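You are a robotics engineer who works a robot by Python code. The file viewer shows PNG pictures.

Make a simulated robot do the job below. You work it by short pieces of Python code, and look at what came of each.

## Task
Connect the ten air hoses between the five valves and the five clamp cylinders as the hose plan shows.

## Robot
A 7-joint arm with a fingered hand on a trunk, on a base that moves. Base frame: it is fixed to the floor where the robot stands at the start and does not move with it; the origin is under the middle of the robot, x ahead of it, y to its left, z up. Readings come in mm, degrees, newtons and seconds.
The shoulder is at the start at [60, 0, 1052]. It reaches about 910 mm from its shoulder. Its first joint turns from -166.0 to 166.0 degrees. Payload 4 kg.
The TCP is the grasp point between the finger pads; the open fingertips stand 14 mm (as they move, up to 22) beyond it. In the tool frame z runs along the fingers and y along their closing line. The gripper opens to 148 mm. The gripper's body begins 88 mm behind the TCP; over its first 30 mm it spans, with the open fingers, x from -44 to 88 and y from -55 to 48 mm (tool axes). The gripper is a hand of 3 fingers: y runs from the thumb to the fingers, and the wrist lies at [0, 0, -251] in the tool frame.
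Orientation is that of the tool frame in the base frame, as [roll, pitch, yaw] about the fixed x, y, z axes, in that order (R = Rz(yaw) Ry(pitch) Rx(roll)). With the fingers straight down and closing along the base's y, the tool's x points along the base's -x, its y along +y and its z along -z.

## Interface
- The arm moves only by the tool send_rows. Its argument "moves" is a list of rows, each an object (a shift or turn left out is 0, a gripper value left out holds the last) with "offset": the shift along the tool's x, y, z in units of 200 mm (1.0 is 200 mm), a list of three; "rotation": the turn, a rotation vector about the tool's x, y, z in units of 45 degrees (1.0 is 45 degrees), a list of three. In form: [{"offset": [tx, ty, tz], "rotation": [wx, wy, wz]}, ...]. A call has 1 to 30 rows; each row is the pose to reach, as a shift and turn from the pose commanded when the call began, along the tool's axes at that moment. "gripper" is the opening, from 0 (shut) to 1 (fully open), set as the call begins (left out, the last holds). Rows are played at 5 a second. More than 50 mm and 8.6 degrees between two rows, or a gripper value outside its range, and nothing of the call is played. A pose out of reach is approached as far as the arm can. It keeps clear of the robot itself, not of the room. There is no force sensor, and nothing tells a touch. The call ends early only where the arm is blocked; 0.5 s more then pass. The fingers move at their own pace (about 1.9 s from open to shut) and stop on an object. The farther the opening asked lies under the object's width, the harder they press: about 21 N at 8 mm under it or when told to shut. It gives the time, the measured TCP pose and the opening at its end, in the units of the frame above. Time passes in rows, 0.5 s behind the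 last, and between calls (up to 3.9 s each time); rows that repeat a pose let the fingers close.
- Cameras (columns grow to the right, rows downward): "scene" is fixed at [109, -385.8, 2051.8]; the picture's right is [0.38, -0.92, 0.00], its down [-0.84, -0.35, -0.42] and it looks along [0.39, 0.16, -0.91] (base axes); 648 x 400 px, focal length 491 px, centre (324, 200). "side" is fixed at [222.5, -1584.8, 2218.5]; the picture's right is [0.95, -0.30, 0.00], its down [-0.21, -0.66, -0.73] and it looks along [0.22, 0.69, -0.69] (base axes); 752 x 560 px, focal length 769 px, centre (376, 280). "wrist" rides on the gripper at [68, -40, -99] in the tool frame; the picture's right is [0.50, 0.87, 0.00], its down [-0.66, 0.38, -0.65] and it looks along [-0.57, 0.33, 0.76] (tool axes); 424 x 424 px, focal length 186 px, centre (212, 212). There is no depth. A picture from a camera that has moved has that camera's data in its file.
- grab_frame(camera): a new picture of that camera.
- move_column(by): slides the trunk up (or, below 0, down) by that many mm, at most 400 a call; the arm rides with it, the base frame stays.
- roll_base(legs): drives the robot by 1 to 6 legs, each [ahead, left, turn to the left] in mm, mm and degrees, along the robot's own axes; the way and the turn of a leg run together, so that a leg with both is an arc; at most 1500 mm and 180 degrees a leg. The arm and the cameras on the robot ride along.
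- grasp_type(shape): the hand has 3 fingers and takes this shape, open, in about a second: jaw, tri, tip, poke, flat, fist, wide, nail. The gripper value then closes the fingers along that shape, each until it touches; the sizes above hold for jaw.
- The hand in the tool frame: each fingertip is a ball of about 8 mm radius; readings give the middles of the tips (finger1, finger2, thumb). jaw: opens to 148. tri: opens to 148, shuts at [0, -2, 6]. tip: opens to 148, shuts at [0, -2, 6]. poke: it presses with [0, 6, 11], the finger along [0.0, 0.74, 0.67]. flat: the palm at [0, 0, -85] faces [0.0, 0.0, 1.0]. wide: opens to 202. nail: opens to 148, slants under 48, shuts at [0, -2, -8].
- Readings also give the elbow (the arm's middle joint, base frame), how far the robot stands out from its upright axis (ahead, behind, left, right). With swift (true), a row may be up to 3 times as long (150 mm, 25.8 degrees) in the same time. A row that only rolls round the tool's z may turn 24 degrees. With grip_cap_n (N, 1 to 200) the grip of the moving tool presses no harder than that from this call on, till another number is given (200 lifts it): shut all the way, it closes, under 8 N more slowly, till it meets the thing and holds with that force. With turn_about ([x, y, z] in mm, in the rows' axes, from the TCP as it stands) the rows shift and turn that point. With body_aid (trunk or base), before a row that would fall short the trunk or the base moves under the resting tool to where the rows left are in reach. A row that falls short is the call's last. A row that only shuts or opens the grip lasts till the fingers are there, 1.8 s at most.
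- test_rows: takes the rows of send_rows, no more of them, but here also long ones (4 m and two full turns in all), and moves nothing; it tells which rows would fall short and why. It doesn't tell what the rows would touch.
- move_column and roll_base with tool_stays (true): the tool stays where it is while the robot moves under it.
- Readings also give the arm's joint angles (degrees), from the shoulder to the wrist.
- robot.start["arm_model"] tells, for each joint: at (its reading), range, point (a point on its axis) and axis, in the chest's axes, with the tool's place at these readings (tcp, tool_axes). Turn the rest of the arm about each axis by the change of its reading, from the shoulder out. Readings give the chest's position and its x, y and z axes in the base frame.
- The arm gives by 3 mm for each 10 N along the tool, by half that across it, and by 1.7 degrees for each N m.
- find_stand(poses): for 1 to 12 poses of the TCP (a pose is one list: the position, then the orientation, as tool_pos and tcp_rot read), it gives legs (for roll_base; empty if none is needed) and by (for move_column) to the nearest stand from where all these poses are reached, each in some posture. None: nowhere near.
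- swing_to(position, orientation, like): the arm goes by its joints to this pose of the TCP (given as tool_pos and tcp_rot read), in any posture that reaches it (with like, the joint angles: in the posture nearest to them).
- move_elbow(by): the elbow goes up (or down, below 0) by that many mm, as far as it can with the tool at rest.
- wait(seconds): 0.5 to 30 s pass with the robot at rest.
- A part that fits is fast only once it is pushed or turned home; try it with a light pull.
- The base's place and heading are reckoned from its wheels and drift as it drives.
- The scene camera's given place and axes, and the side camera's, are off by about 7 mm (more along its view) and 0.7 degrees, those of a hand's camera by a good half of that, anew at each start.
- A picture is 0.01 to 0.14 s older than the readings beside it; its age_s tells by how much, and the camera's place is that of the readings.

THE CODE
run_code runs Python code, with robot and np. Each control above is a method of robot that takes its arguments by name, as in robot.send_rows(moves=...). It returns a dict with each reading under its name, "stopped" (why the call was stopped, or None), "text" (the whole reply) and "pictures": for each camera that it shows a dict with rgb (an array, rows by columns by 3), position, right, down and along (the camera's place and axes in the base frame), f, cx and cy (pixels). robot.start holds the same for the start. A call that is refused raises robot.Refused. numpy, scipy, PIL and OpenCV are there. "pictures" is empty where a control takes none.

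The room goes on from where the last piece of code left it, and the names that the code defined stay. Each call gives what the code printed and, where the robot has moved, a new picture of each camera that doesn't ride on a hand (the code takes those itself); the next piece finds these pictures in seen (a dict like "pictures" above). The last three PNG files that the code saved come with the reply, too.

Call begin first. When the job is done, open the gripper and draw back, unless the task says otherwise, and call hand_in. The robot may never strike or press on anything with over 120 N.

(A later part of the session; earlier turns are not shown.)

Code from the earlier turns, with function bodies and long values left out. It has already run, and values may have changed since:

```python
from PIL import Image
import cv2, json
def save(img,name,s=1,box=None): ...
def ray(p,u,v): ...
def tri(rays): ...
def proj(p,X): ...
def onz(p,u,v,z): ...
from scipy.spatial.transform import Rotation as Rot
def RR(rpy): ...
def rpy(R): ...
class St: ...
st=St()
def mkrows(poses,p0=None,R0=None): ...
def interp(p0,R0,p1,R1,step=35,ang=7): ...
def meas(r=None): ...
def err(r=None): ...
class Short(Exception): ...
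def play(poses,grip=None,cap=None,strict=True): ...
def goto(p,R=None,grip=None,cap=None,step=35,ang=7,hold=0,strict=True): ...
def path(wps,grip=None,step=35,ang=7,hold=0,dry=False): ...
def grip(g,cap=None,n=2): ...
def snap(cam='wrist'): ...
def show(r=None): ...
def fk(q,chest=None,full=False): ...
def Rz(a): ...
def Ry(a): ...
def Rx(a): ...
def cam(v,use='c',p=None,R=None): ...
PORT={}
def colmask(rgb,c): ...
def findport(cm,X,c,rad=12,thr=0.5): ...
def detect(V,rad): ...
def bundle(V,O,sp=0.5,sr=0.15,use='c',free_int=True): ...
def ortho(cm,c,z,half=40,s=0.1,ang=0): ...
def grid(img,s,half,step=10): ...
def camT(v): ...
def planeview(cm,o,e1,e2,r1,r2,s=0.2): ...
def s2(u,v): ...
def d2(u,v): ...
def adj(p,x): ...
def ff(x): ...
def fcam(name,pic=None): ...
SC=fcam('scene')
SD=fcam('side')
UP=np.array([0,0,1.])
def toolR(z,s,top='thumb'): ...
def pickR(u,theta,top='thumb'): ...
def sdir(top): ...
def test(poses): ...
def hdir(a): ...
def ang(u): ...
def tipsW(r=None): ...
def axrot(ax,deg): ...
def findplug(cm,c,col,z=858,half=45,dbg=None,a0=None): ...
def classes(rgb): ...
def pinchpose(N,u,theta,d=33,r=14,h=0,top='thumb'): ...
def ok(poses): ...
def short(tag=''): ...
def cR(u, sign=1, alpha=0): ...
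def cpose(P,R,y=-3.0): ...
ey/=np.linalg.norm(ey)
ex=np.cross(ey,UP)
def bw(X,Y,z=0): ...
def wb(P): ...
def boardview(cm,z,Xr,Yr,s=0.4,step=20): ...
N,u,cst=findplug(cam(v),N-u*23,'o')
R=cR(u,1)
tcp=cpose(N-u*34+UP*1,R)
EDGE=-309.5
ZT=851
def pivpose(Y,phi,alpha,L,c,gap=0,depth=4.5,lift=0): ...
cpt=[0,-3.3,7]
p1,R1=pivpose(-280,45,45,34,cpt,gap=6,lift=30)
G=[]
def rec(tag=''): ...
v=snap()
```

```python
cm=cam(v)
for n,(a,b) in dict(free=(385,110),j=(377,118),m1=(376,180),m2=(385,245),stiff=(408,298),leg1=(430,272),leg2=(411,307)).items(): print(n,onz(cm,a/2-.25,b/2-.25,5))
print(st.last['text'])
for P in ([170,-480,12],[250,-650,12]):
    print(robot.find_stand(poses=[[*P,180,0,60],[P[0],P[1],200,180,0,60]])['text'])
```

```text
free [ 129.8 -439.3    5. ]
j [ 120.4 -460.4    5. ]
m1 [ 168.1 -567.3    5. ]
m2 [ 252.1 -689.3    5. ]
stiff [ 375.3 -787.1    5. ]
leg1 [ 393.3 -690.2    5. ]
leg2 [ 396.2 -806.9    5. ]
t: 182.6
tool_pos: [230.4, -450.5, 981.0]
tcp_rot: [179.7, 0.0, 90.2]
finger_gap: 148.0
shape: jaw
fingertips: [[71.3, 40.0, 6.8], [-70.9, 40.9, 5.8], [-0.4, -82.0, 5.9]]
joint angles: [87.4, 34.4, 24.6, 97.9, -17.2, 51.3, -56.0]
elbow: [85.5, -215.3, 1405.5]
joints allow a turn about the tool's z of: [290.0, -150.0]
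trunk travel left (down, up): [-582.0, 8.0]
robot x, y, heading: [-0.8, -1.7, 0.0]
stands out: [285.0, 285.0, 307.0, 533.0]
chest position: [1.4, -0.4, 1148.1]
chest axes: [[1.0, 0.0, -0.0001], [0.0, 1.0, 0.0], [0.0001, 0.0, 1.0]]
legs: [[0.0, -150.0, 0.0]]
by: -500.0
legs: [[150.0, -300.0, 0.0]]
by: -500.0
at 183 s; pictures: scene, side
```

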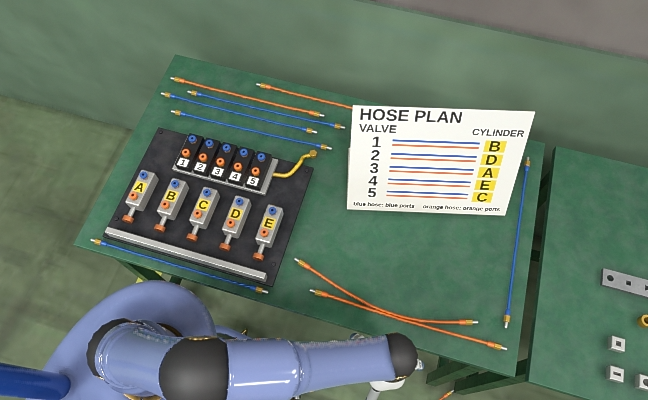

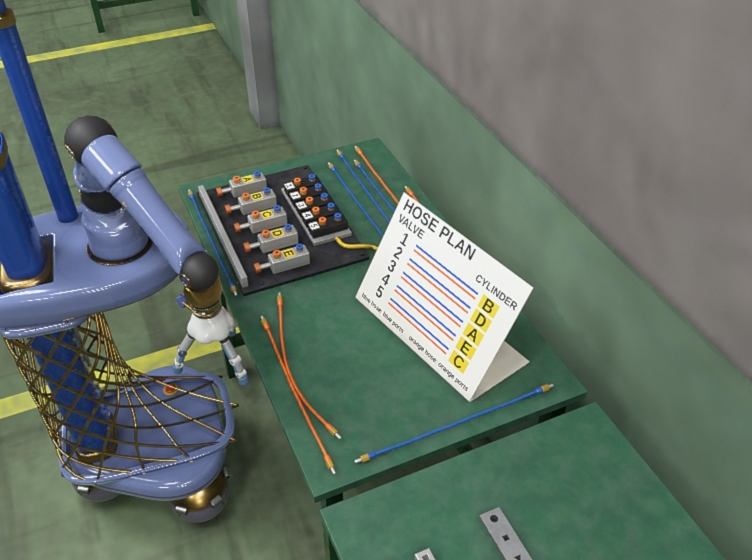

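```python
goto([120,-450,980],cR(hdir(80),1),hold=1)
def column(by,stay=False):
    r=robot.move_column(by=by,tool_stays=stay);st.last=r
    if r['stopped']: print(r['text'])
    st.p,st.R=meas();return r
column(-380);show();column(-195);show()
print(st.last['elbow'],st.last['trunk travel left (down, up)'])
R=cR(hdir(70),1)
print(test([([125,-450,200],R),([125,-450,80],R),([125,-450,10],R)]))
v=snap();save(v['rgb'],'a.png',2)
```

```text
t 189.0 pos [119.7, -449.7, 602.4] rot [179.8, 0.1, 79.8] gap 148.0 tips [[71.3, 40.0, 6.8], [-70.9, 40.9, 5.8], [-0.4, -82.0, 5.9]] q [100.6, 29.9, 23.3, 105.1, -15.2, 48.0, -59.8] err [0. 0. 0.] [0. 0. 0.]
t 192.0 pos [119.8, -448.2, 407.8] rot [179.8, 0.1, 79.8] gap 148.0 tips [[71.3, 40.0, 6.8], [-70.9, 40.9, 5.8], [-0.4, -82.0, 5.9]] q [100.7, 29.7, 23.3, 105.1, -15.1, 48.1, -59.9] err [0. 0. 0.] [0. 0. 0.]
[37.6, -193.9, 848.1] [-7.0, 583.0]
every row is in reach
fingertips at the last pose, as now bent (base frame): [[188.0, -396.0, 4.0], [140.0, -530.0, 4.0], [48.0, -422.0, 4.0]]
at 192 s; pictures: scene, side, a.png
```

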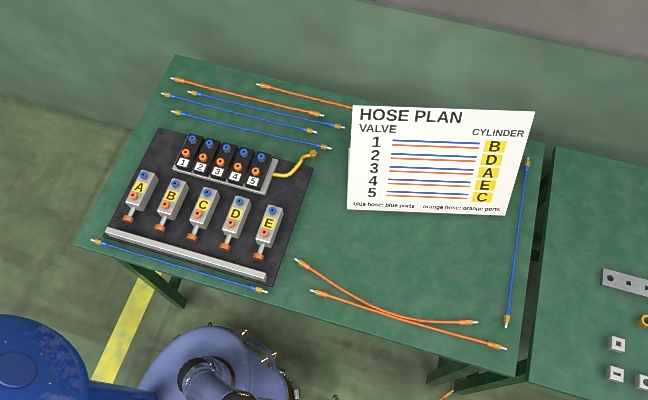

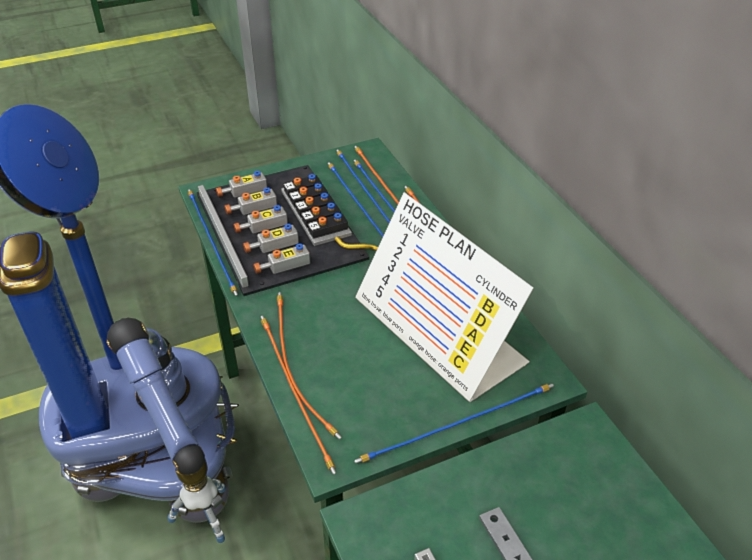

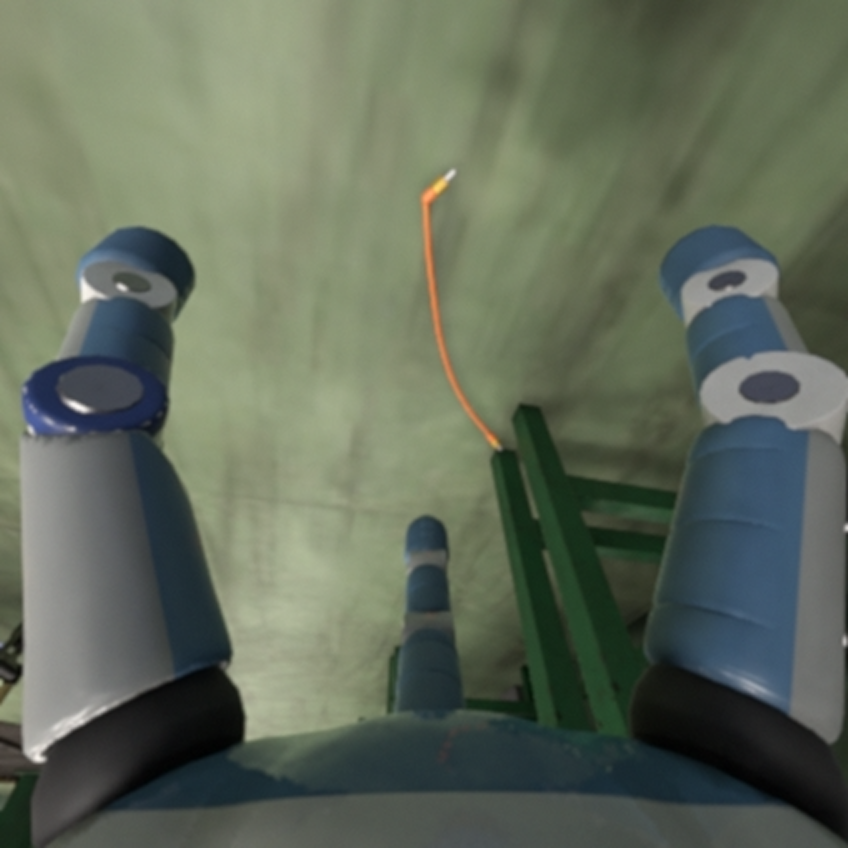

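```python
st.last=robot.grasp_type(shape='nail')
goto([125,-450,60],R,grip=0.4,hold=2);v=snap()
N,u,cst=findplug(cam(v),[130,-440],'o',z=6.5,dbg='b.png');print(N,ang(u),cst)
R=cR(u,1);P=N-u*31
def npose(P,R,zs,y=-3.0): 
    t=P-R@np.array([0,y,0]);t[2]=zs;return t
tcp=npose(P,R,0)
G=[]
goto(tcp+UP*20,R,grip=34/148,hold=2);rec('20')
goto(tcp+UP*3,R,step=8,hold=1);rec('3')
goto(tcp-UP*1,R,step=8,hold=1);rec('-1')
grip(0,cap=5,n=8);rec('shut')
goto(tcp+UP*20,R,step=6,hold=1);rec('up')
grip(0,cap=20,n=6);rec('cap20')
def sheet(G,name='a.png',box=(112,100,312,300),s=2.5,n=3):
    ims=[g['rgb'][box[1]:box[3],box[0]:box[2]] for g in G]
    n=min(n,len(ims))
    while len(ims)%n: ims.append(ims[0]*0)
    save(np.vstack([np.hstack(ims[i:i+n]) for i in range(0,len(ims),n)]),name,s)
sheet(G)
```

```text
[ 150.  -419.1    6.5] 60.16643594872931 189.99648080987023
20 gap 36.4 tips [[21.7, 12.6, -7.7], [-20.9, 12.6, -7.7], [0.0, -28.0, -8.3]] e [-1.6 -1.2 -0.3] tipz [27.5 27.3 28. ]
3 gap 35.0 tips [[22.3, 12.3, -8.1], [-22.2, 12.2, -9.4], [-0.3, -24.5, -8.0]] e [-0.8 -0.3  0.5] tipz [11.6 12.9 11.5]
-1 gap 35.2 tips [[22.3, 12.3, -8.1], [-21.3, 12.0, -10.2], [-0.3, -24.5, -8.0]] e [-0.6 -1.   3.5] tipz [10.6 12.8 10.4]
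shut gap 22.4 tips [[6.7, 4.8, -9.2], [-20.5, 12.1, -11.5], [-0.3, -19.6, -9.5]] e [ 0.2 -1.8  3.3] tipz [11.5 13.9 11.8]
up gap 18.1 tips [[6.2, 6.5, -9.5], [-18.9, 10.1, -11.7], [0.2, -17.9, -8.4]] e [ 0.5  2.1 -1. ] tipz [28.5 30.7 27.4]
cap20 gap 0.0 tips [[3.2, 4.3, -6.3], [-9.4, 4.5, -5.9], [0.0, -6.7, -6.2]] e [ 0.5  2.  -1.1] tipz [25.2 24.8 25.1]
at 204 s; pictures: scene, side, b.png, a.png
```

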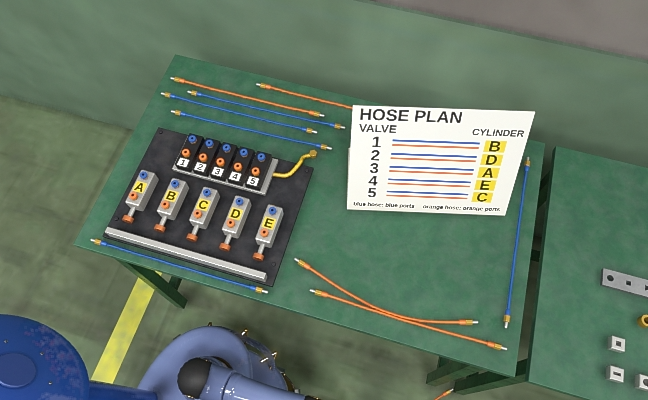

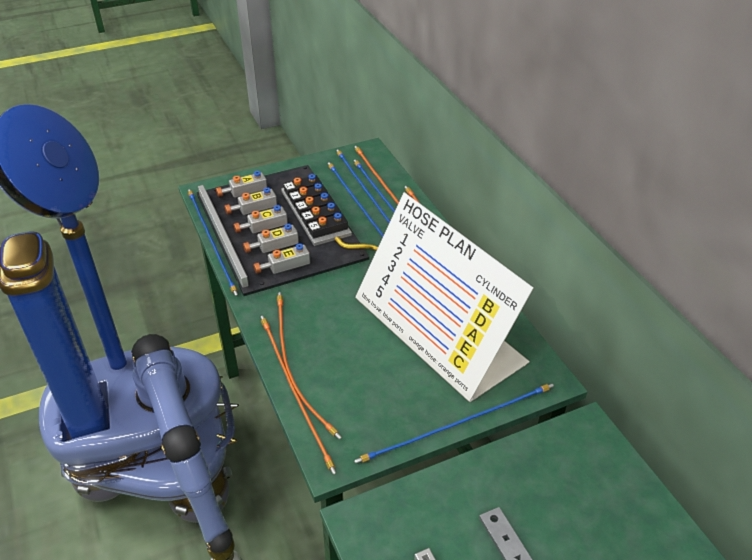

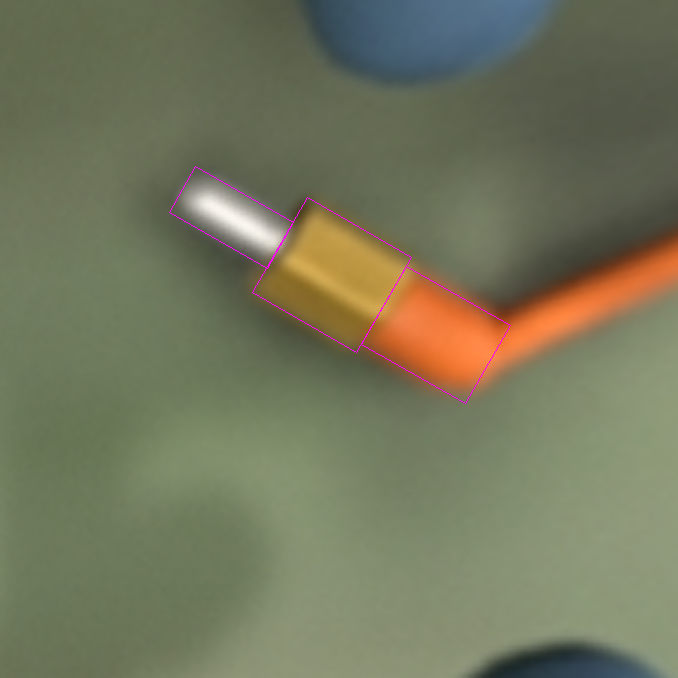

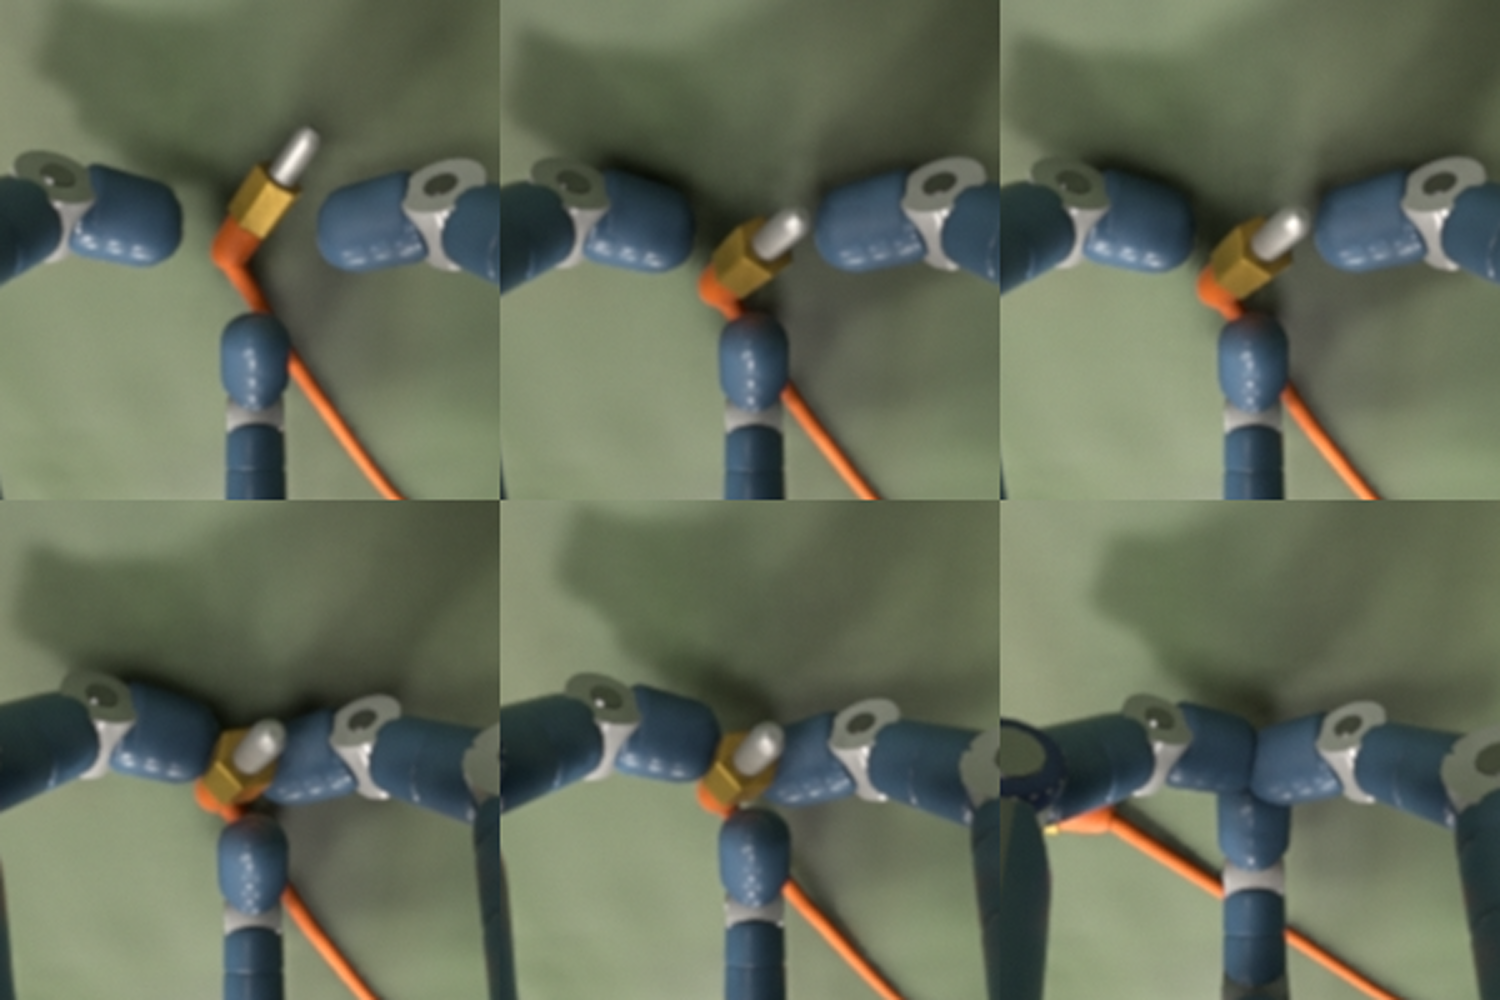

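```python
goto(tcp+UP*70,R,hold=1)
st.last=robot.grasp_type(shape='jaw');v=snap()
save(v['rgb'],'a.png',2)
N,u,cst=findplug(cam(v),[90,-440],'o',z=6.5,half=70,dbg='b.png');print(N,ang(u),cst)
```

```text
[  40.9 -477.8    6.5] 171.65798774792708 407.44304295701227
at 206 s; pictures: scene, side, a.png, b.png
```

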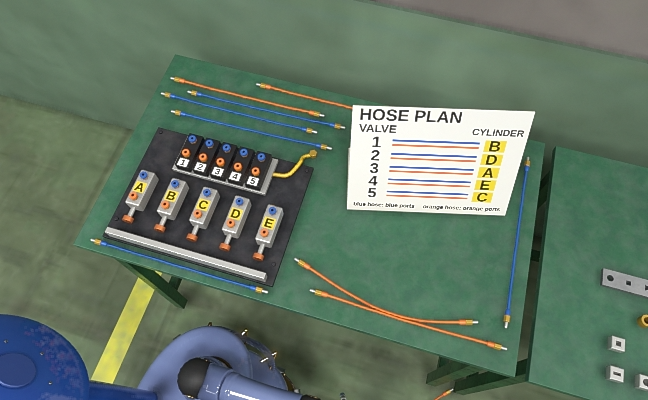

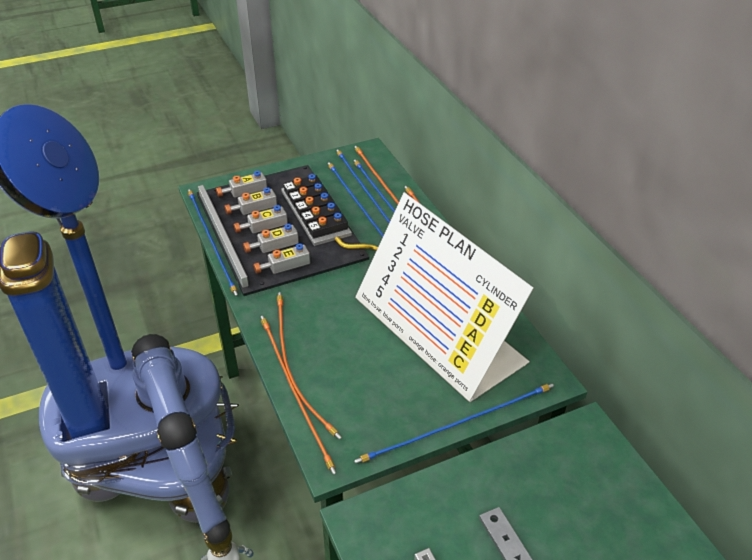

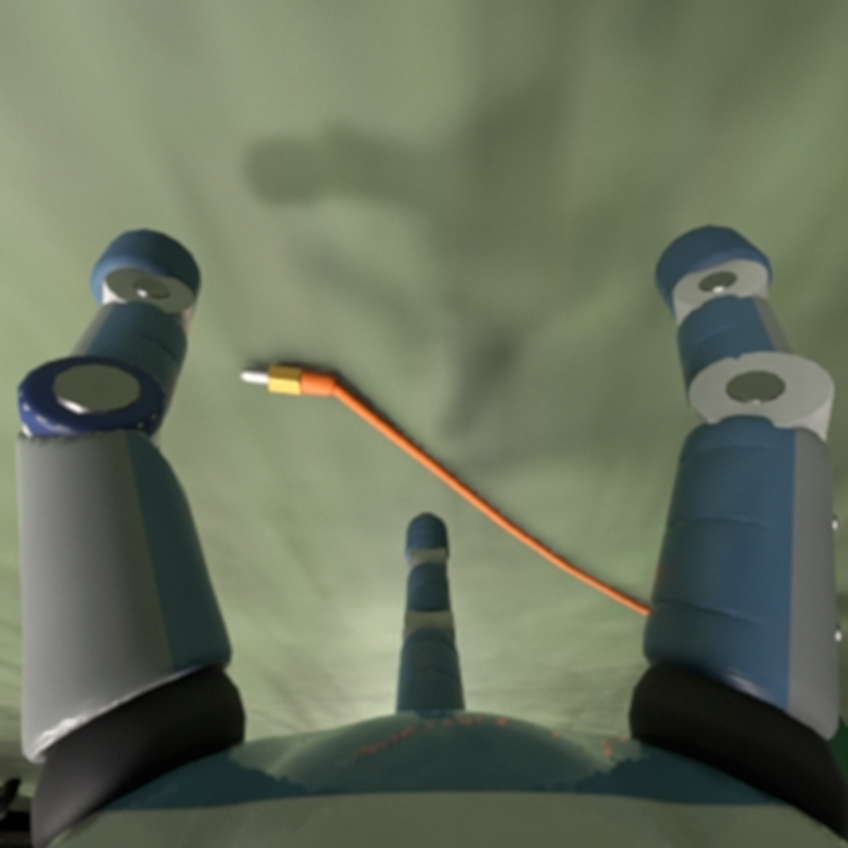

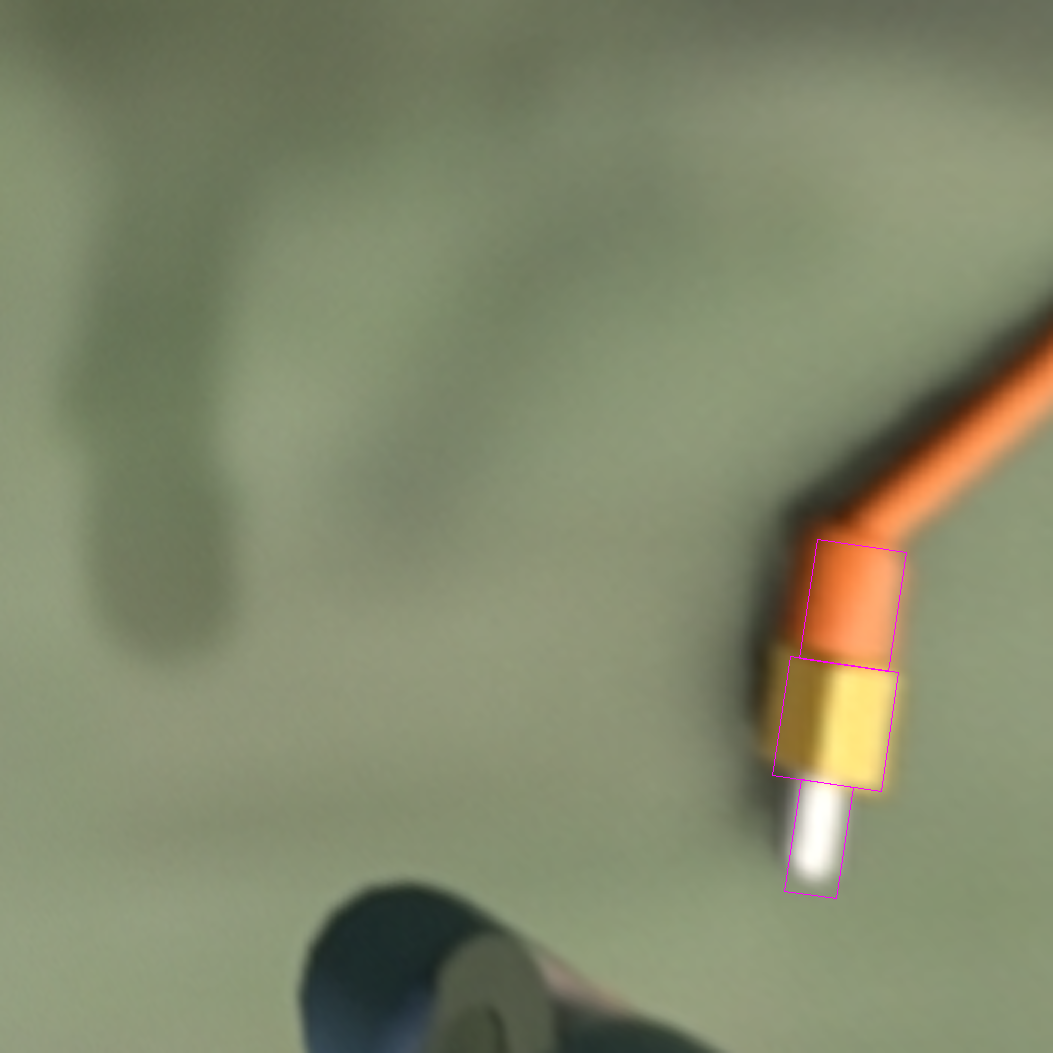

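```python
R=cR(u,1);tcp=cpose(N-u*30+UP*1.5,R)
print(test([(tcp+UP*40,R),(tcp,R)]))
G=[]
goto(tcp+UP*35,R,grip=34/148,hold=2);v=snap()
N,u,cst=findplug(cam(v),N-u*23,'o',z=6.5);print(N,ang(u),cst,st.last['joint angles'])
R=cR(u,1);tcp=cpose(N-u*30+UP*1.5,R)
goto(tcp+UP*2,R,step=10,hold=1);rec('2')
goto(tcp-UP*3,R,step=10,hold=1);rec('-3')
grip(0,cap=10,n=6);rec('shut')
goto(tcp+UP*20,R,step=6,hold=1);rec('up')
goto(tcp+UP*150,R,step=15,hold=1);rec('up')
sheet(G)
```

```text
every row is in reach
fingertips at the last pose, as now bent (base frame): [[7.0, -429.0, 7.0], [146.0, -448.0, 8.0], [60.0, -559.0, 8.0]]
[  45.  -476.3    6.5] 170.76861226854527 251.4587862625694 [106.5, 84.2, 25.0, 80.5, -59.2, 29.4, -129.9]
2 gap 34.8 tips [[21.2, 13.1, 6.2], [-21.9, 12.7, 5.6], [-0.2, -24.7, 5.6]] e [-0.6  0.3  0.2] tipz [10.1 10.7 10.5]
-3 gap 35.2 tips [[20.3, 13.0, 5.1], [-21.0, 12.9, 6.3], [-0.4, -24.1, 5.1]] e [ 0.1 -0.3  4.4] tipz [10.3  9.2 10.2]
shut gap 17.3 tips [[18.6, 11.2, 5.9], [-16.3, 9.6, 6.7], [0.2, -10.8, 5.0]] e [0.4 0.6 3.9] tipz [9.1 8.2 9.8]
up gap 0.4 tips [[10.1, 6.4, 6.7], [-9.2, 5.6, 6.0], [0.4, -6.7, 6.2]] e [ 0.2 -0.4 -1.5] tipz [25.8 26.5 26.3]
up gap 0.2 tips [[5.7, 3.4, 6.4], [-5.7, 4.0, 6.3], [-0.3, -4.2, 5.9]] e [ 1.1  1.2 -0.2] tipz [157.4 157.5 157.9]
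at 217 s; pictures: scene, side, a.png
```

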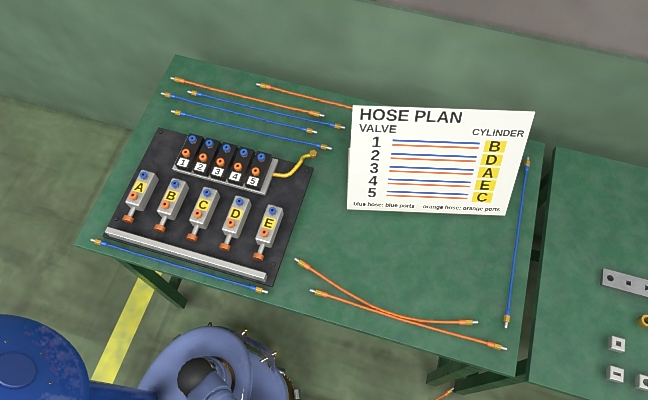

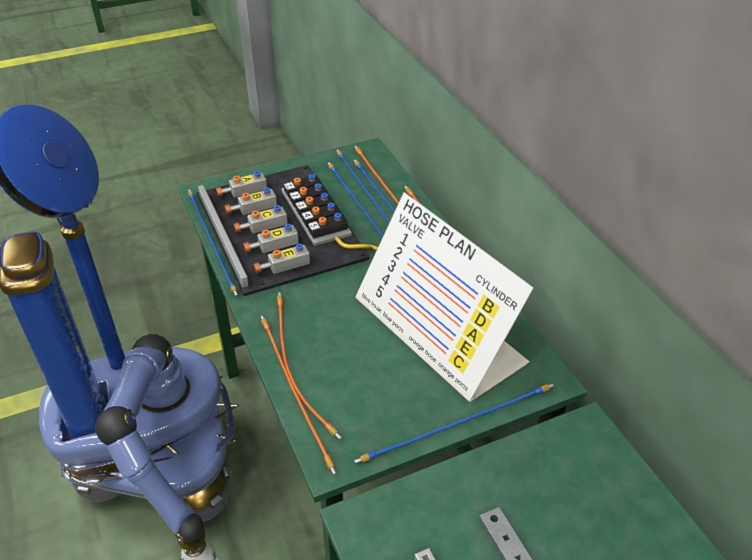

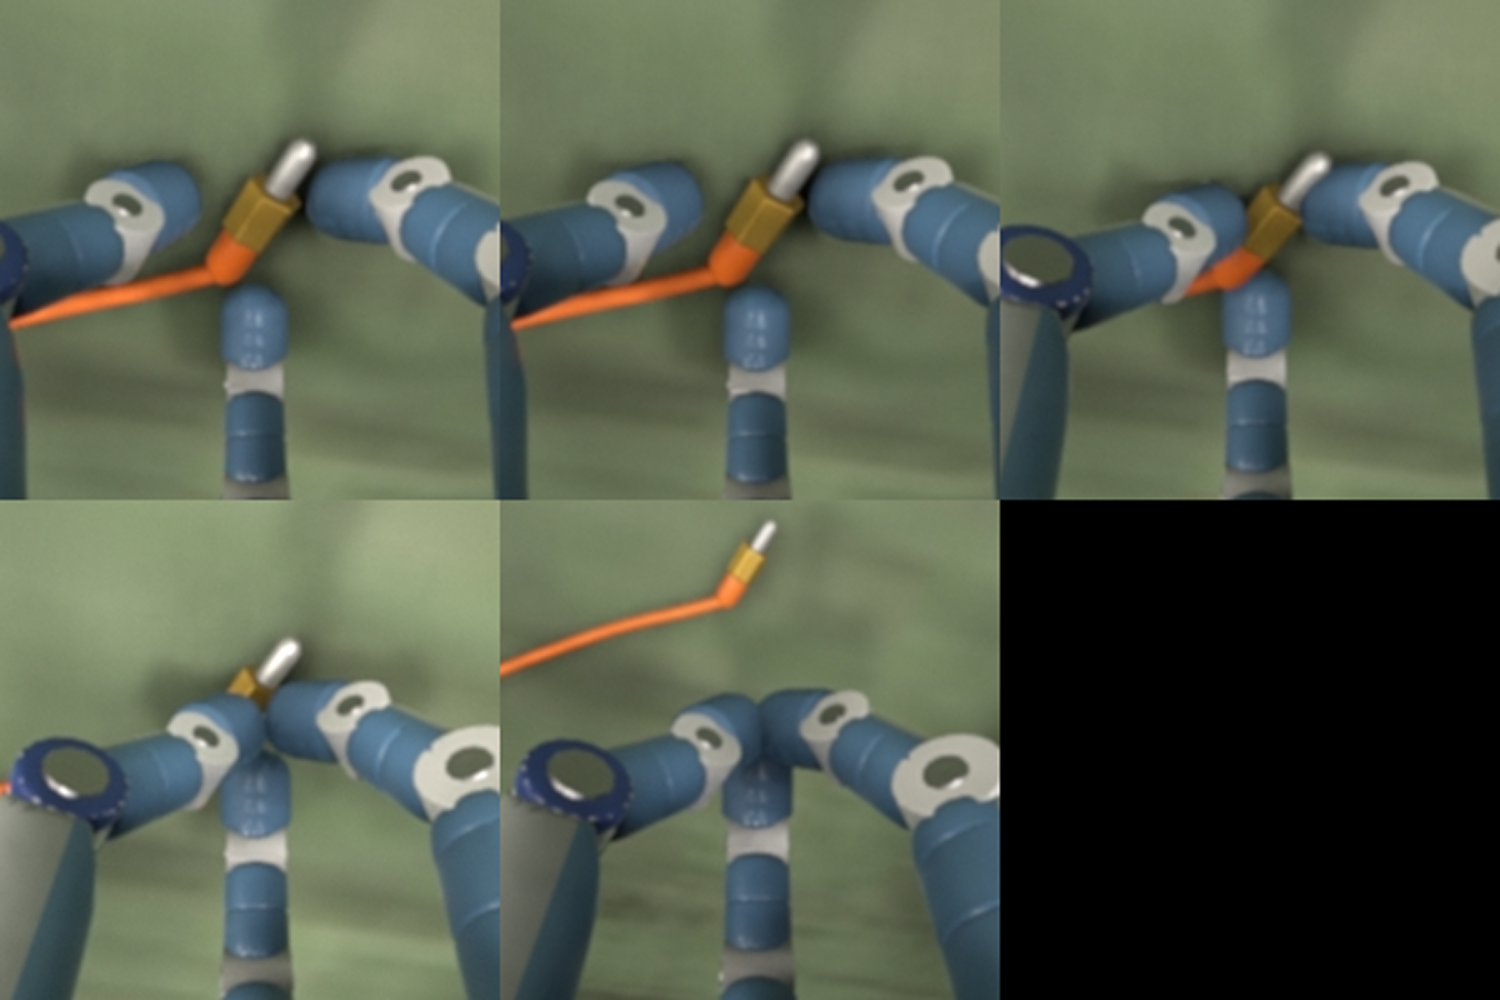

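```python
G=[]
goto(tcp+UP*35,R,grip=34/148,hold=2);v=snap()
N,u,cst=findplug(cam(v),N-u*23,'o',z=6.5);print(N,ang(u),cst,st.last['joint angles'])
R=cR(u,1);tcp=cpose(N-u*30+UP*1.5,R)
goto(tcp+UP*2,R,step=8,hold=2);rec('2')
grip(0,cap=10,n=6);rec('shut')
goto(tcp+UP*20,R,step=6,hold=1);rec('up')
if st.last['finger_gap']>5:
    goto(tcp+UP*150,R,step=15,hold=1);rec('up')
sheet(G,n=4,s=2)
```

```text
[  52.7 -473.2    6.5] 166.39576193927417 248.4865935737963 [106.0, 84.3, 24.9, 80.1, -58.5, 29.4, -129.5]
2 gap 33.6 tips [[21.5, 11.8, 5.4], [-22.9, 13.2, 5.9], [0.2, -25.2, 5.9]] e [ 0.6  0.1 -0.9] tipz [9.7 9.2 9.2]
shut gap 17.0 tips [[8.3, 7.8, 2.6], [-8.4, 7.0, 3.3], [-0.1, -13.8, 5.1]] e [ 0.4 -0.2 -0.5] tipz [12.9 12.2 10.4]
up gap 15.7 tips [[8.4, 8.4, 3.5], [-7.2, 7.6, 2.9], [-0.1, -13.8, 5.1]] e [-0.6  0.3 -0.1] tipz [30.4 31.  28.8]
up gap 15.1 tips [[8.4, 8.4, 3.5], [-7.2, 7.6, 2.9], [-0.5, -12.9, 5.4]] e [0.1 0.1 0. ] tipz [160.5 161.  158.6]
at 225 s; pictures: scene, side, a.png
```

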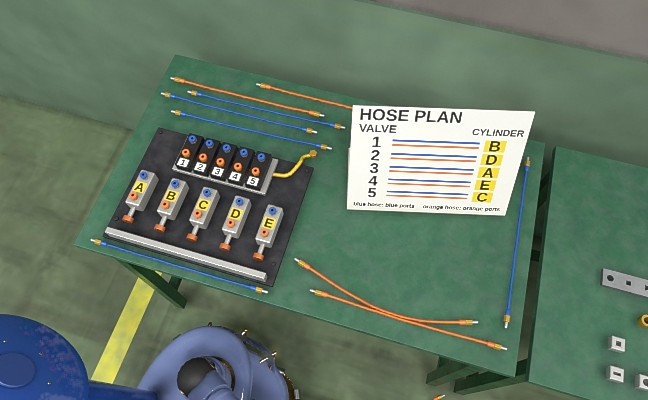

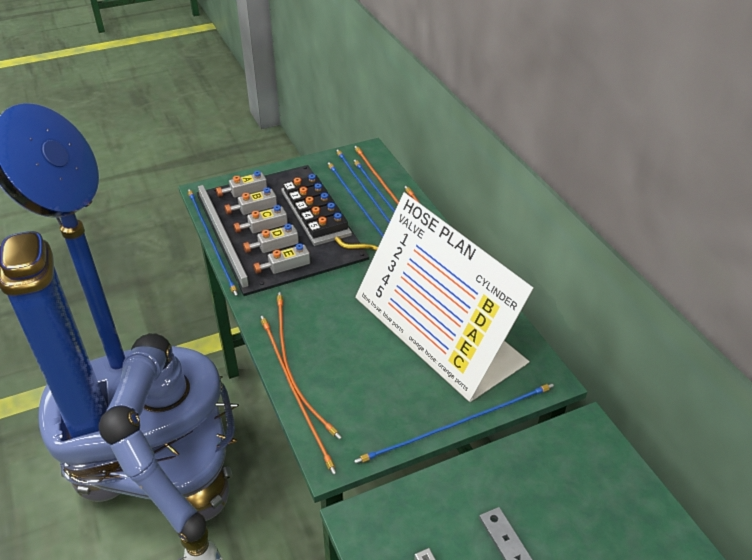

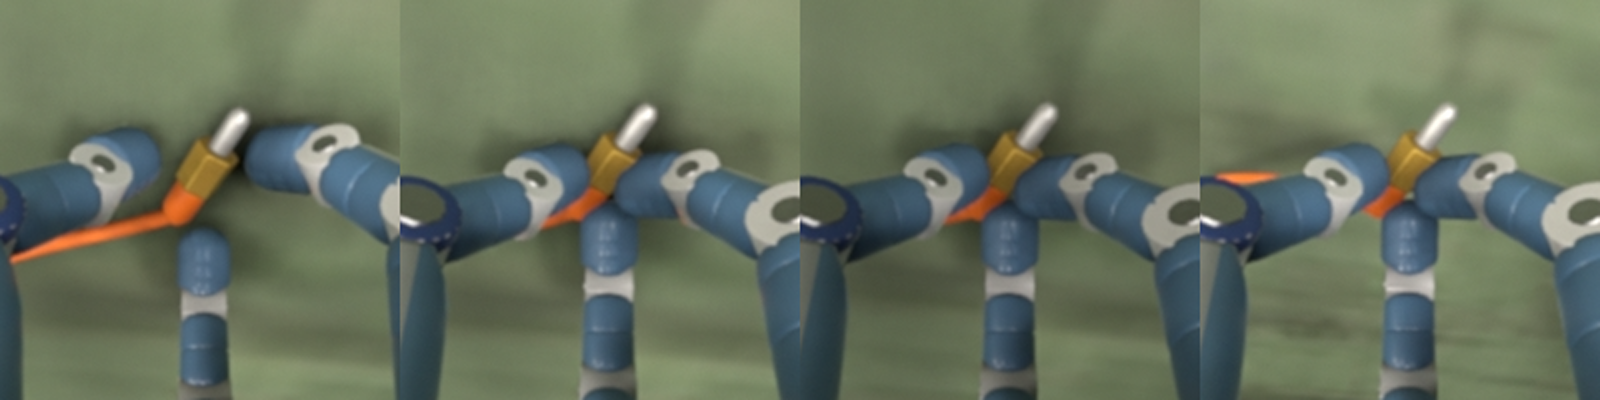

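```python
G=[]
goto([100,-470,400],cR(hdir(130),1),step=15,ang=4,hold=1);rec();print(st.last['joint angles'])
column(290);short();column(285);rec();show()
R=axrot(hdir(130),0)@cR(hdir(100),1)
print(test([([130,-430,1350],R),([400,-280,1340],R)]))
sheet(G,n=4,s=2)
```

```text
gap 15.4 tips [[8.4, 8.4, 3.5], [-7.2, 7.6, 2.9], [-0.2, -13.3, 5.1]] e [-0.6  0.5 -0.3] tipz [396.1 396.8 394.6]
[114.2, 37.5, 39.3, 100.8, -29.3, 52.1, -102.7]
 gap 15.9 tips [[7.0, 7.8, 2.4], [-7.1, 6.8, 2.7], [-0.2, -13.3, 5.1]] e [0. 0. 0.] tipz [685.6 685.3 682.9]
 gap 15.2 tips [[7.0, 7.8, 2.4], [-7.1, 6.8, 2.7], [-0.2, -13.3, 5.1]] e [0. 0. 0.] tipz [970.7 970.4 968. ]
t 236.7 pos [99.1, -471.8, 973.1] rot [-179.9, 0.1, 130.5] gap 15.2 tips [[7.0, 7.8, 2.4], [-7.1, 6.8, 2.7], [-0.2, -13.3, 5.1]] q [114.9, 37.7, 40.4, 100.6, -29.9, 52.8, -102.3] err [0. 0. 0.] [0. 0. 0.]
every row is in reach
fingertips at the last pose, as now bent (base frame): [[409.0, -272.0, 1338.0], [409.0, -285.0, 1338.0], [388.0, -283.0, 1336.0]]
at 238 s; pictures: scene, side, a.png
```

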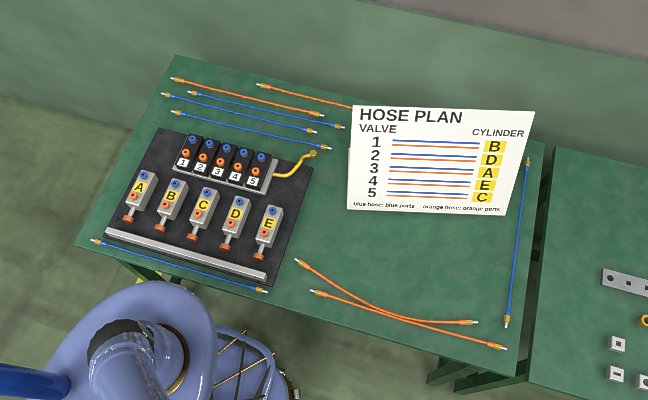

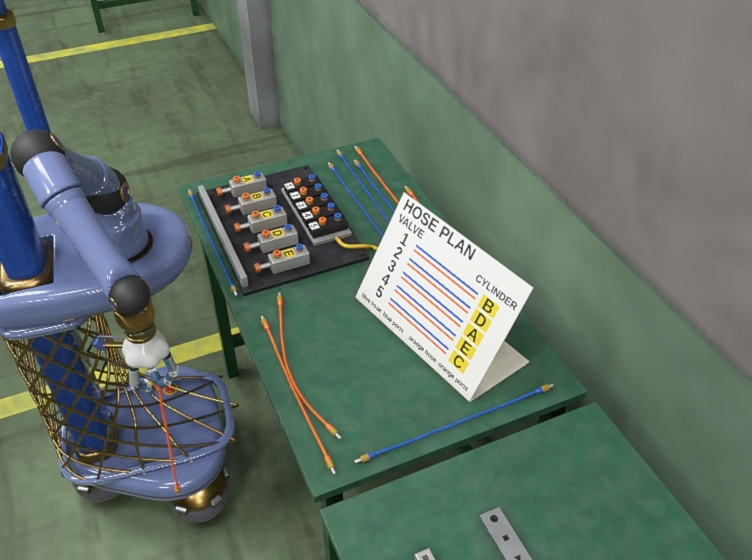

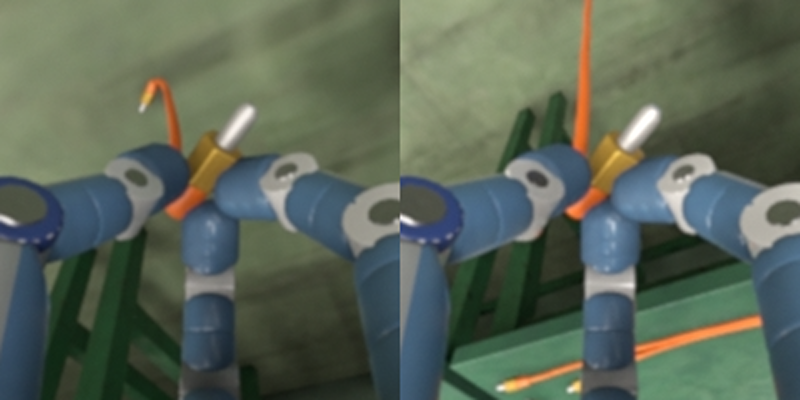

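```python
def smooth(p,R=None,T=4.0,hold=1,grip=None):
    R=st.R if R is None else R;p=np.asarray(p,float);n=int(T*5);rv=Rot.from_matrix(st.R.T@R).as_rotvec()
    ps=[]
    for i in range(1,n+1):
        t=i/n;s=t**3*(10-15*t+6*t*t);ps.append((st.p+(p-st.p)*s,st.R@Rot.from_rotvec(rv*s).as_matrix()))
    return play(ps+[ps[-1]]*hold,grip)
G=[]
smooth([130,-430,1350],cR(hdir(100),1),5);rec()
print(test([([450,-230,1335],st.R)]))
smooth([450,-230,1335],None,5.5);rec()
for i in range(4):
    robot.wait(seconds=0.5);G.append(snap())
sheet(G,box=(112,0,312,250),s=2)
```

```text
gap 15.5 tips [[7.0, 7.8, 2.4], [-7.2, 5.9, 2.9], [-0.8, -12.5, 5.5]] e [1.8 0.2 1.7] tipz [1349.3 1348.8 1346.2]
every row is in reach
fingertips at the last pose, as now bent (base frame): [[459.0, -222.0, 1333.0], [459.0, -236.0, 1333.0], [439.0, -233.0, 1331.0]]
 gap 15.4 tips [[7.0, 7.8, 2.4], [-7.2, 5.9, 2.9], [0.5, -14.2, 5.3]] e [ 0.6 -1.5  0.3] tipz [1332.9 1332.4 1330. ]
at 258 s; pictures: scene, side, a.png
```

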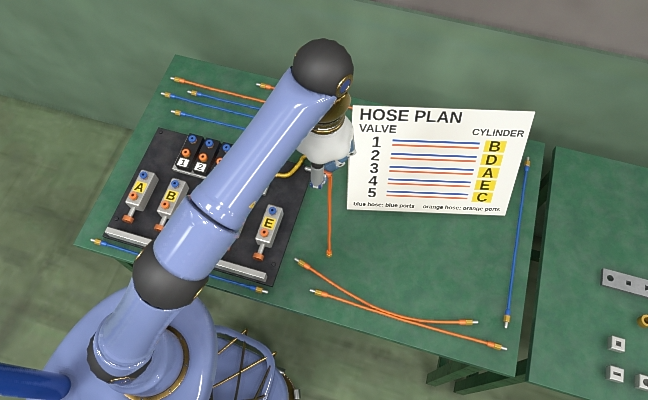

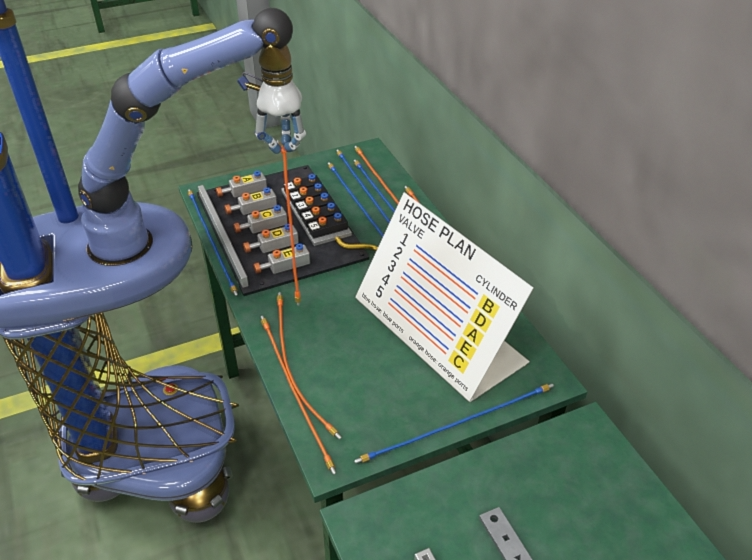

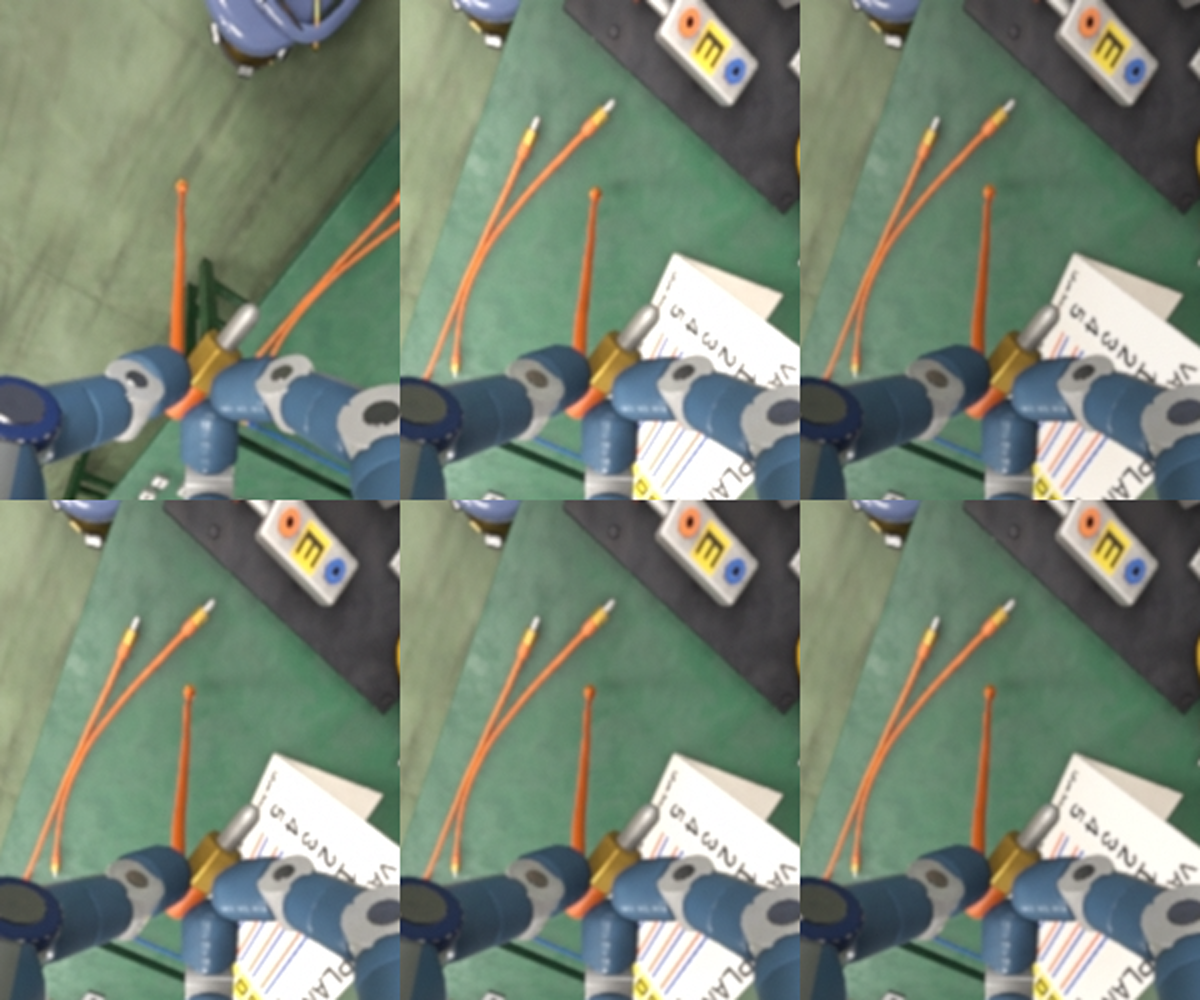

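```python
def crop(pic,cm,X,half=25,s=10,marks=()):
    u,v=proj(cm,X);M=np.array([[1/s,0,u-half],[0,1/s,v-half]],np.float32)
    im=cv2.warpAffine(pic['rgb'],M,(2*half*s,2*half*s),flags=cv2.INTER_CUBIC|cv2.WARP_INVERSE_MAP)
    for P,col in marks:
        a,b=proj(cm,P);cv2.drawMarker(im,(int(round((a-u+half)*s)),int(round((b-v+half)*s))),col,cv2.MARKER_CROSS,9,1)
    return im
def avgsnap(name,n=3):
    ps=[snap(name) for i in range(n)];p=ps[0];p['rgb']=np.mean([q['rgb'] for q in ps],0).round().astype(np.uint8);return p
J=st.p+st.R@np.array([-17,-3,8.]);print(J)
a=snap('scene');b=snap('side')
Image.fromarray(np.hstack([crop(a,SC,J-UP*420,marks=[(J-UP*440,(255,0,255)),(J-UP*394,(255,0,255))]),crop(b,SD,J-UP*420,marks=[(J-UP*440,(255,0,255)),(J-UP*394,(255,0,255))])])).save('a.png')
tgt=PORT['Eo']
p=st.p+(tgt+UP*(441+25)-J);print(p,test([(p,st.R)]))
smooth([st.p[0],st.p[1],p[2]],None,2);smooth(p,None,4);robot.wait(seconds=3);short()
a=snap('scene');b=snap('side');v=snap()
mk=[(tgt,(255,0,255)),(tgt+UP*25,(0,255,0))]
Image.fromarray(np.hstack([crop(a,SC,tgt+UP*25,marks=mk),crop(b,SD,tgt+UP*25,marks=mk),crop(v,cam(v),tgt+UP*25,marks=mk)])).save('b.png')
```

```text
[ 450.  -247.3 1327. ]
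[ 434.9  -56.2 1390.4] every row is in reach
fingertips at the last pose, as now bent (base frame): [[444.0, -48.0, 1389.0], [445.0, -62.0, 1390.0], [425.0, -59.0, 1387.0]]
STOP/SHORT None [  3.6   1.1 -34.4] [ 0.2  0.1 -0.1]
t: 259.7
tool_pos: [453.6, -228.9, 1356.0]
tcp_rot: [-179.9, -0.2, 99.9]
finger_gap: 16.1
shape: jaw
fingertips: [[7.5, 8.6, 2.6], [-5.6, 7.0, 3.2], [-0.1, -13.1, 4.5]]
joint angles: [37.6, 25.8, 15.4, 39.8, -7.3, 115.2, -36.7]
elbow: [208.6, -102.5, 1437.7]
out of reach, approached as far as the arm can: row 5 (row 5: joint 6 at its end (1 is at the shoulder); short by 9.0 mm and 0.0 degrees)
joints allow a turn about the tool's z of: [220.0, -140.0]
trunk travel left (down, up): [-582.0, 8.0]
robot x, y, heading: [-0.8, -1.7, 0.0]
stands out: [505.0, 285.0, 307.0, 282.0]
chest position: [-0.4, 0.5, 1148.0]
chest axes: [[1.0, 0.0, -0.0001], [0.0, 1.0, 0.0002], [0.0001, -0.0002, 1.0]]
Traceback (most recent call last):
  File "code33", line 15, in <module>
    smooth([st.p[0],st.p[1],p[2]],None,2);smooth(p,None,4);robot.wait(seconds=3);short()
    ~~~~~~^^^^^^^^^^^^^^^^^^^^^^^^^^^^^^^
  File "code32", line 7, in smooth
    return play(ps+[ps[-1]]*hold,grip)
  File "code4", line 33, in play
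    if strict: raise Short()
               ^^^^^^^^^^^^^
Short
at 260 s; pictures: scene, side, a.png
```

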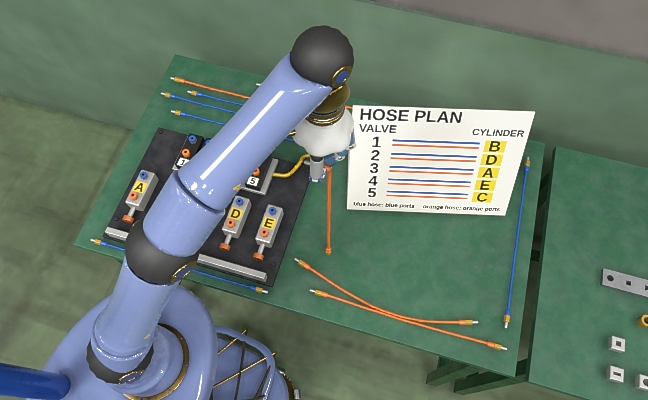

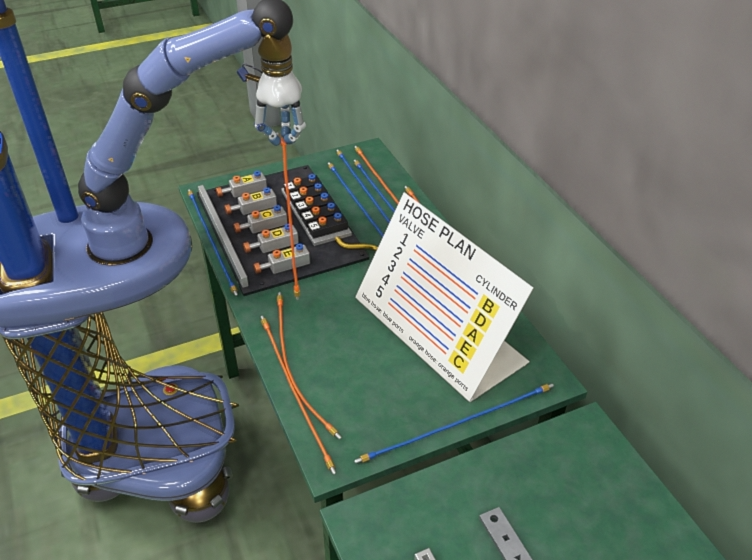

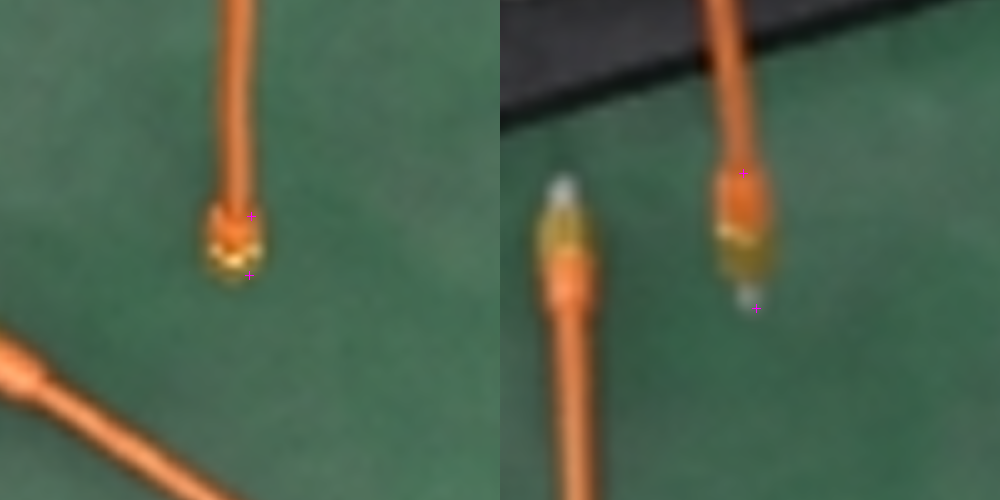

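```python
_play=play
def play(poses,grip=None,cap=None,strict=True,check=True):
    if check and strict:
        n=len(poses);idx=sorted(set(list(range(0,n,max(1,int(np.ceil(n/28)))))+[n-1]))
        t=test([poses[i] for i in idx])
        if not t.startswith('every row is in reach'):
            print('NOT MOVED:',t.split('\n')[0]);raise Short()
    return _play(poses,grip,cap,strict)
Jt=np.array([-17,-3,8.])
Rh=axrot(ey,-20)@cR(hdir(100),1)
def jp(J,R=None): return np.asarray(J)-(st.R if R is None else R)@Jt
J=st.p+st.R@Jt
smooth(jp([J[0],J[1],tgt[2]+441+25],Rh),Rh,3);short()
smooth(jp(tgt+UP*(441+25)),None,4);robot.wait(seconds=3);show()
a=snap('scene');b=snap('side');v=snap()
mk=[(tgt,(255,0,255)),(tgt+UP*25,(0,255,0))]
Image.fromarray(np.hstack([crop(a,SC,tgt+UP*25,marks=mk),crop(b,SD,tgt+UP*25,marks=mk),crop(v,cam(v),tgt+UP*25,marks=mk)])).save('b.png')
```

```text
gap 15.9 tips [[7.5, 8.6, 2.6], [-7.0, 5.7, 2.8], [-0.1, -13.1, 4.5]] e [-1.6  0.1 -0.6] tipz [1390.3 1389.5 1381.3]
t 267.9 pos [431.4, -57.6, 1388.7] rot [159.9, 1.3, 99.7] gap 14.8 tips [[7.2, 7.7, 3.5], [-7.0, 5.7, 2.8], [-0.1, -13.1, 4.5]] q [40.4, -7.1, 22.9, 77.8, 10.6, 90.1, -25.5] err [-0.7 -1.1 -1.9] [-0.1 -0.2 -0.1]
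at 271 s; pictures: scene, side, b.png
```

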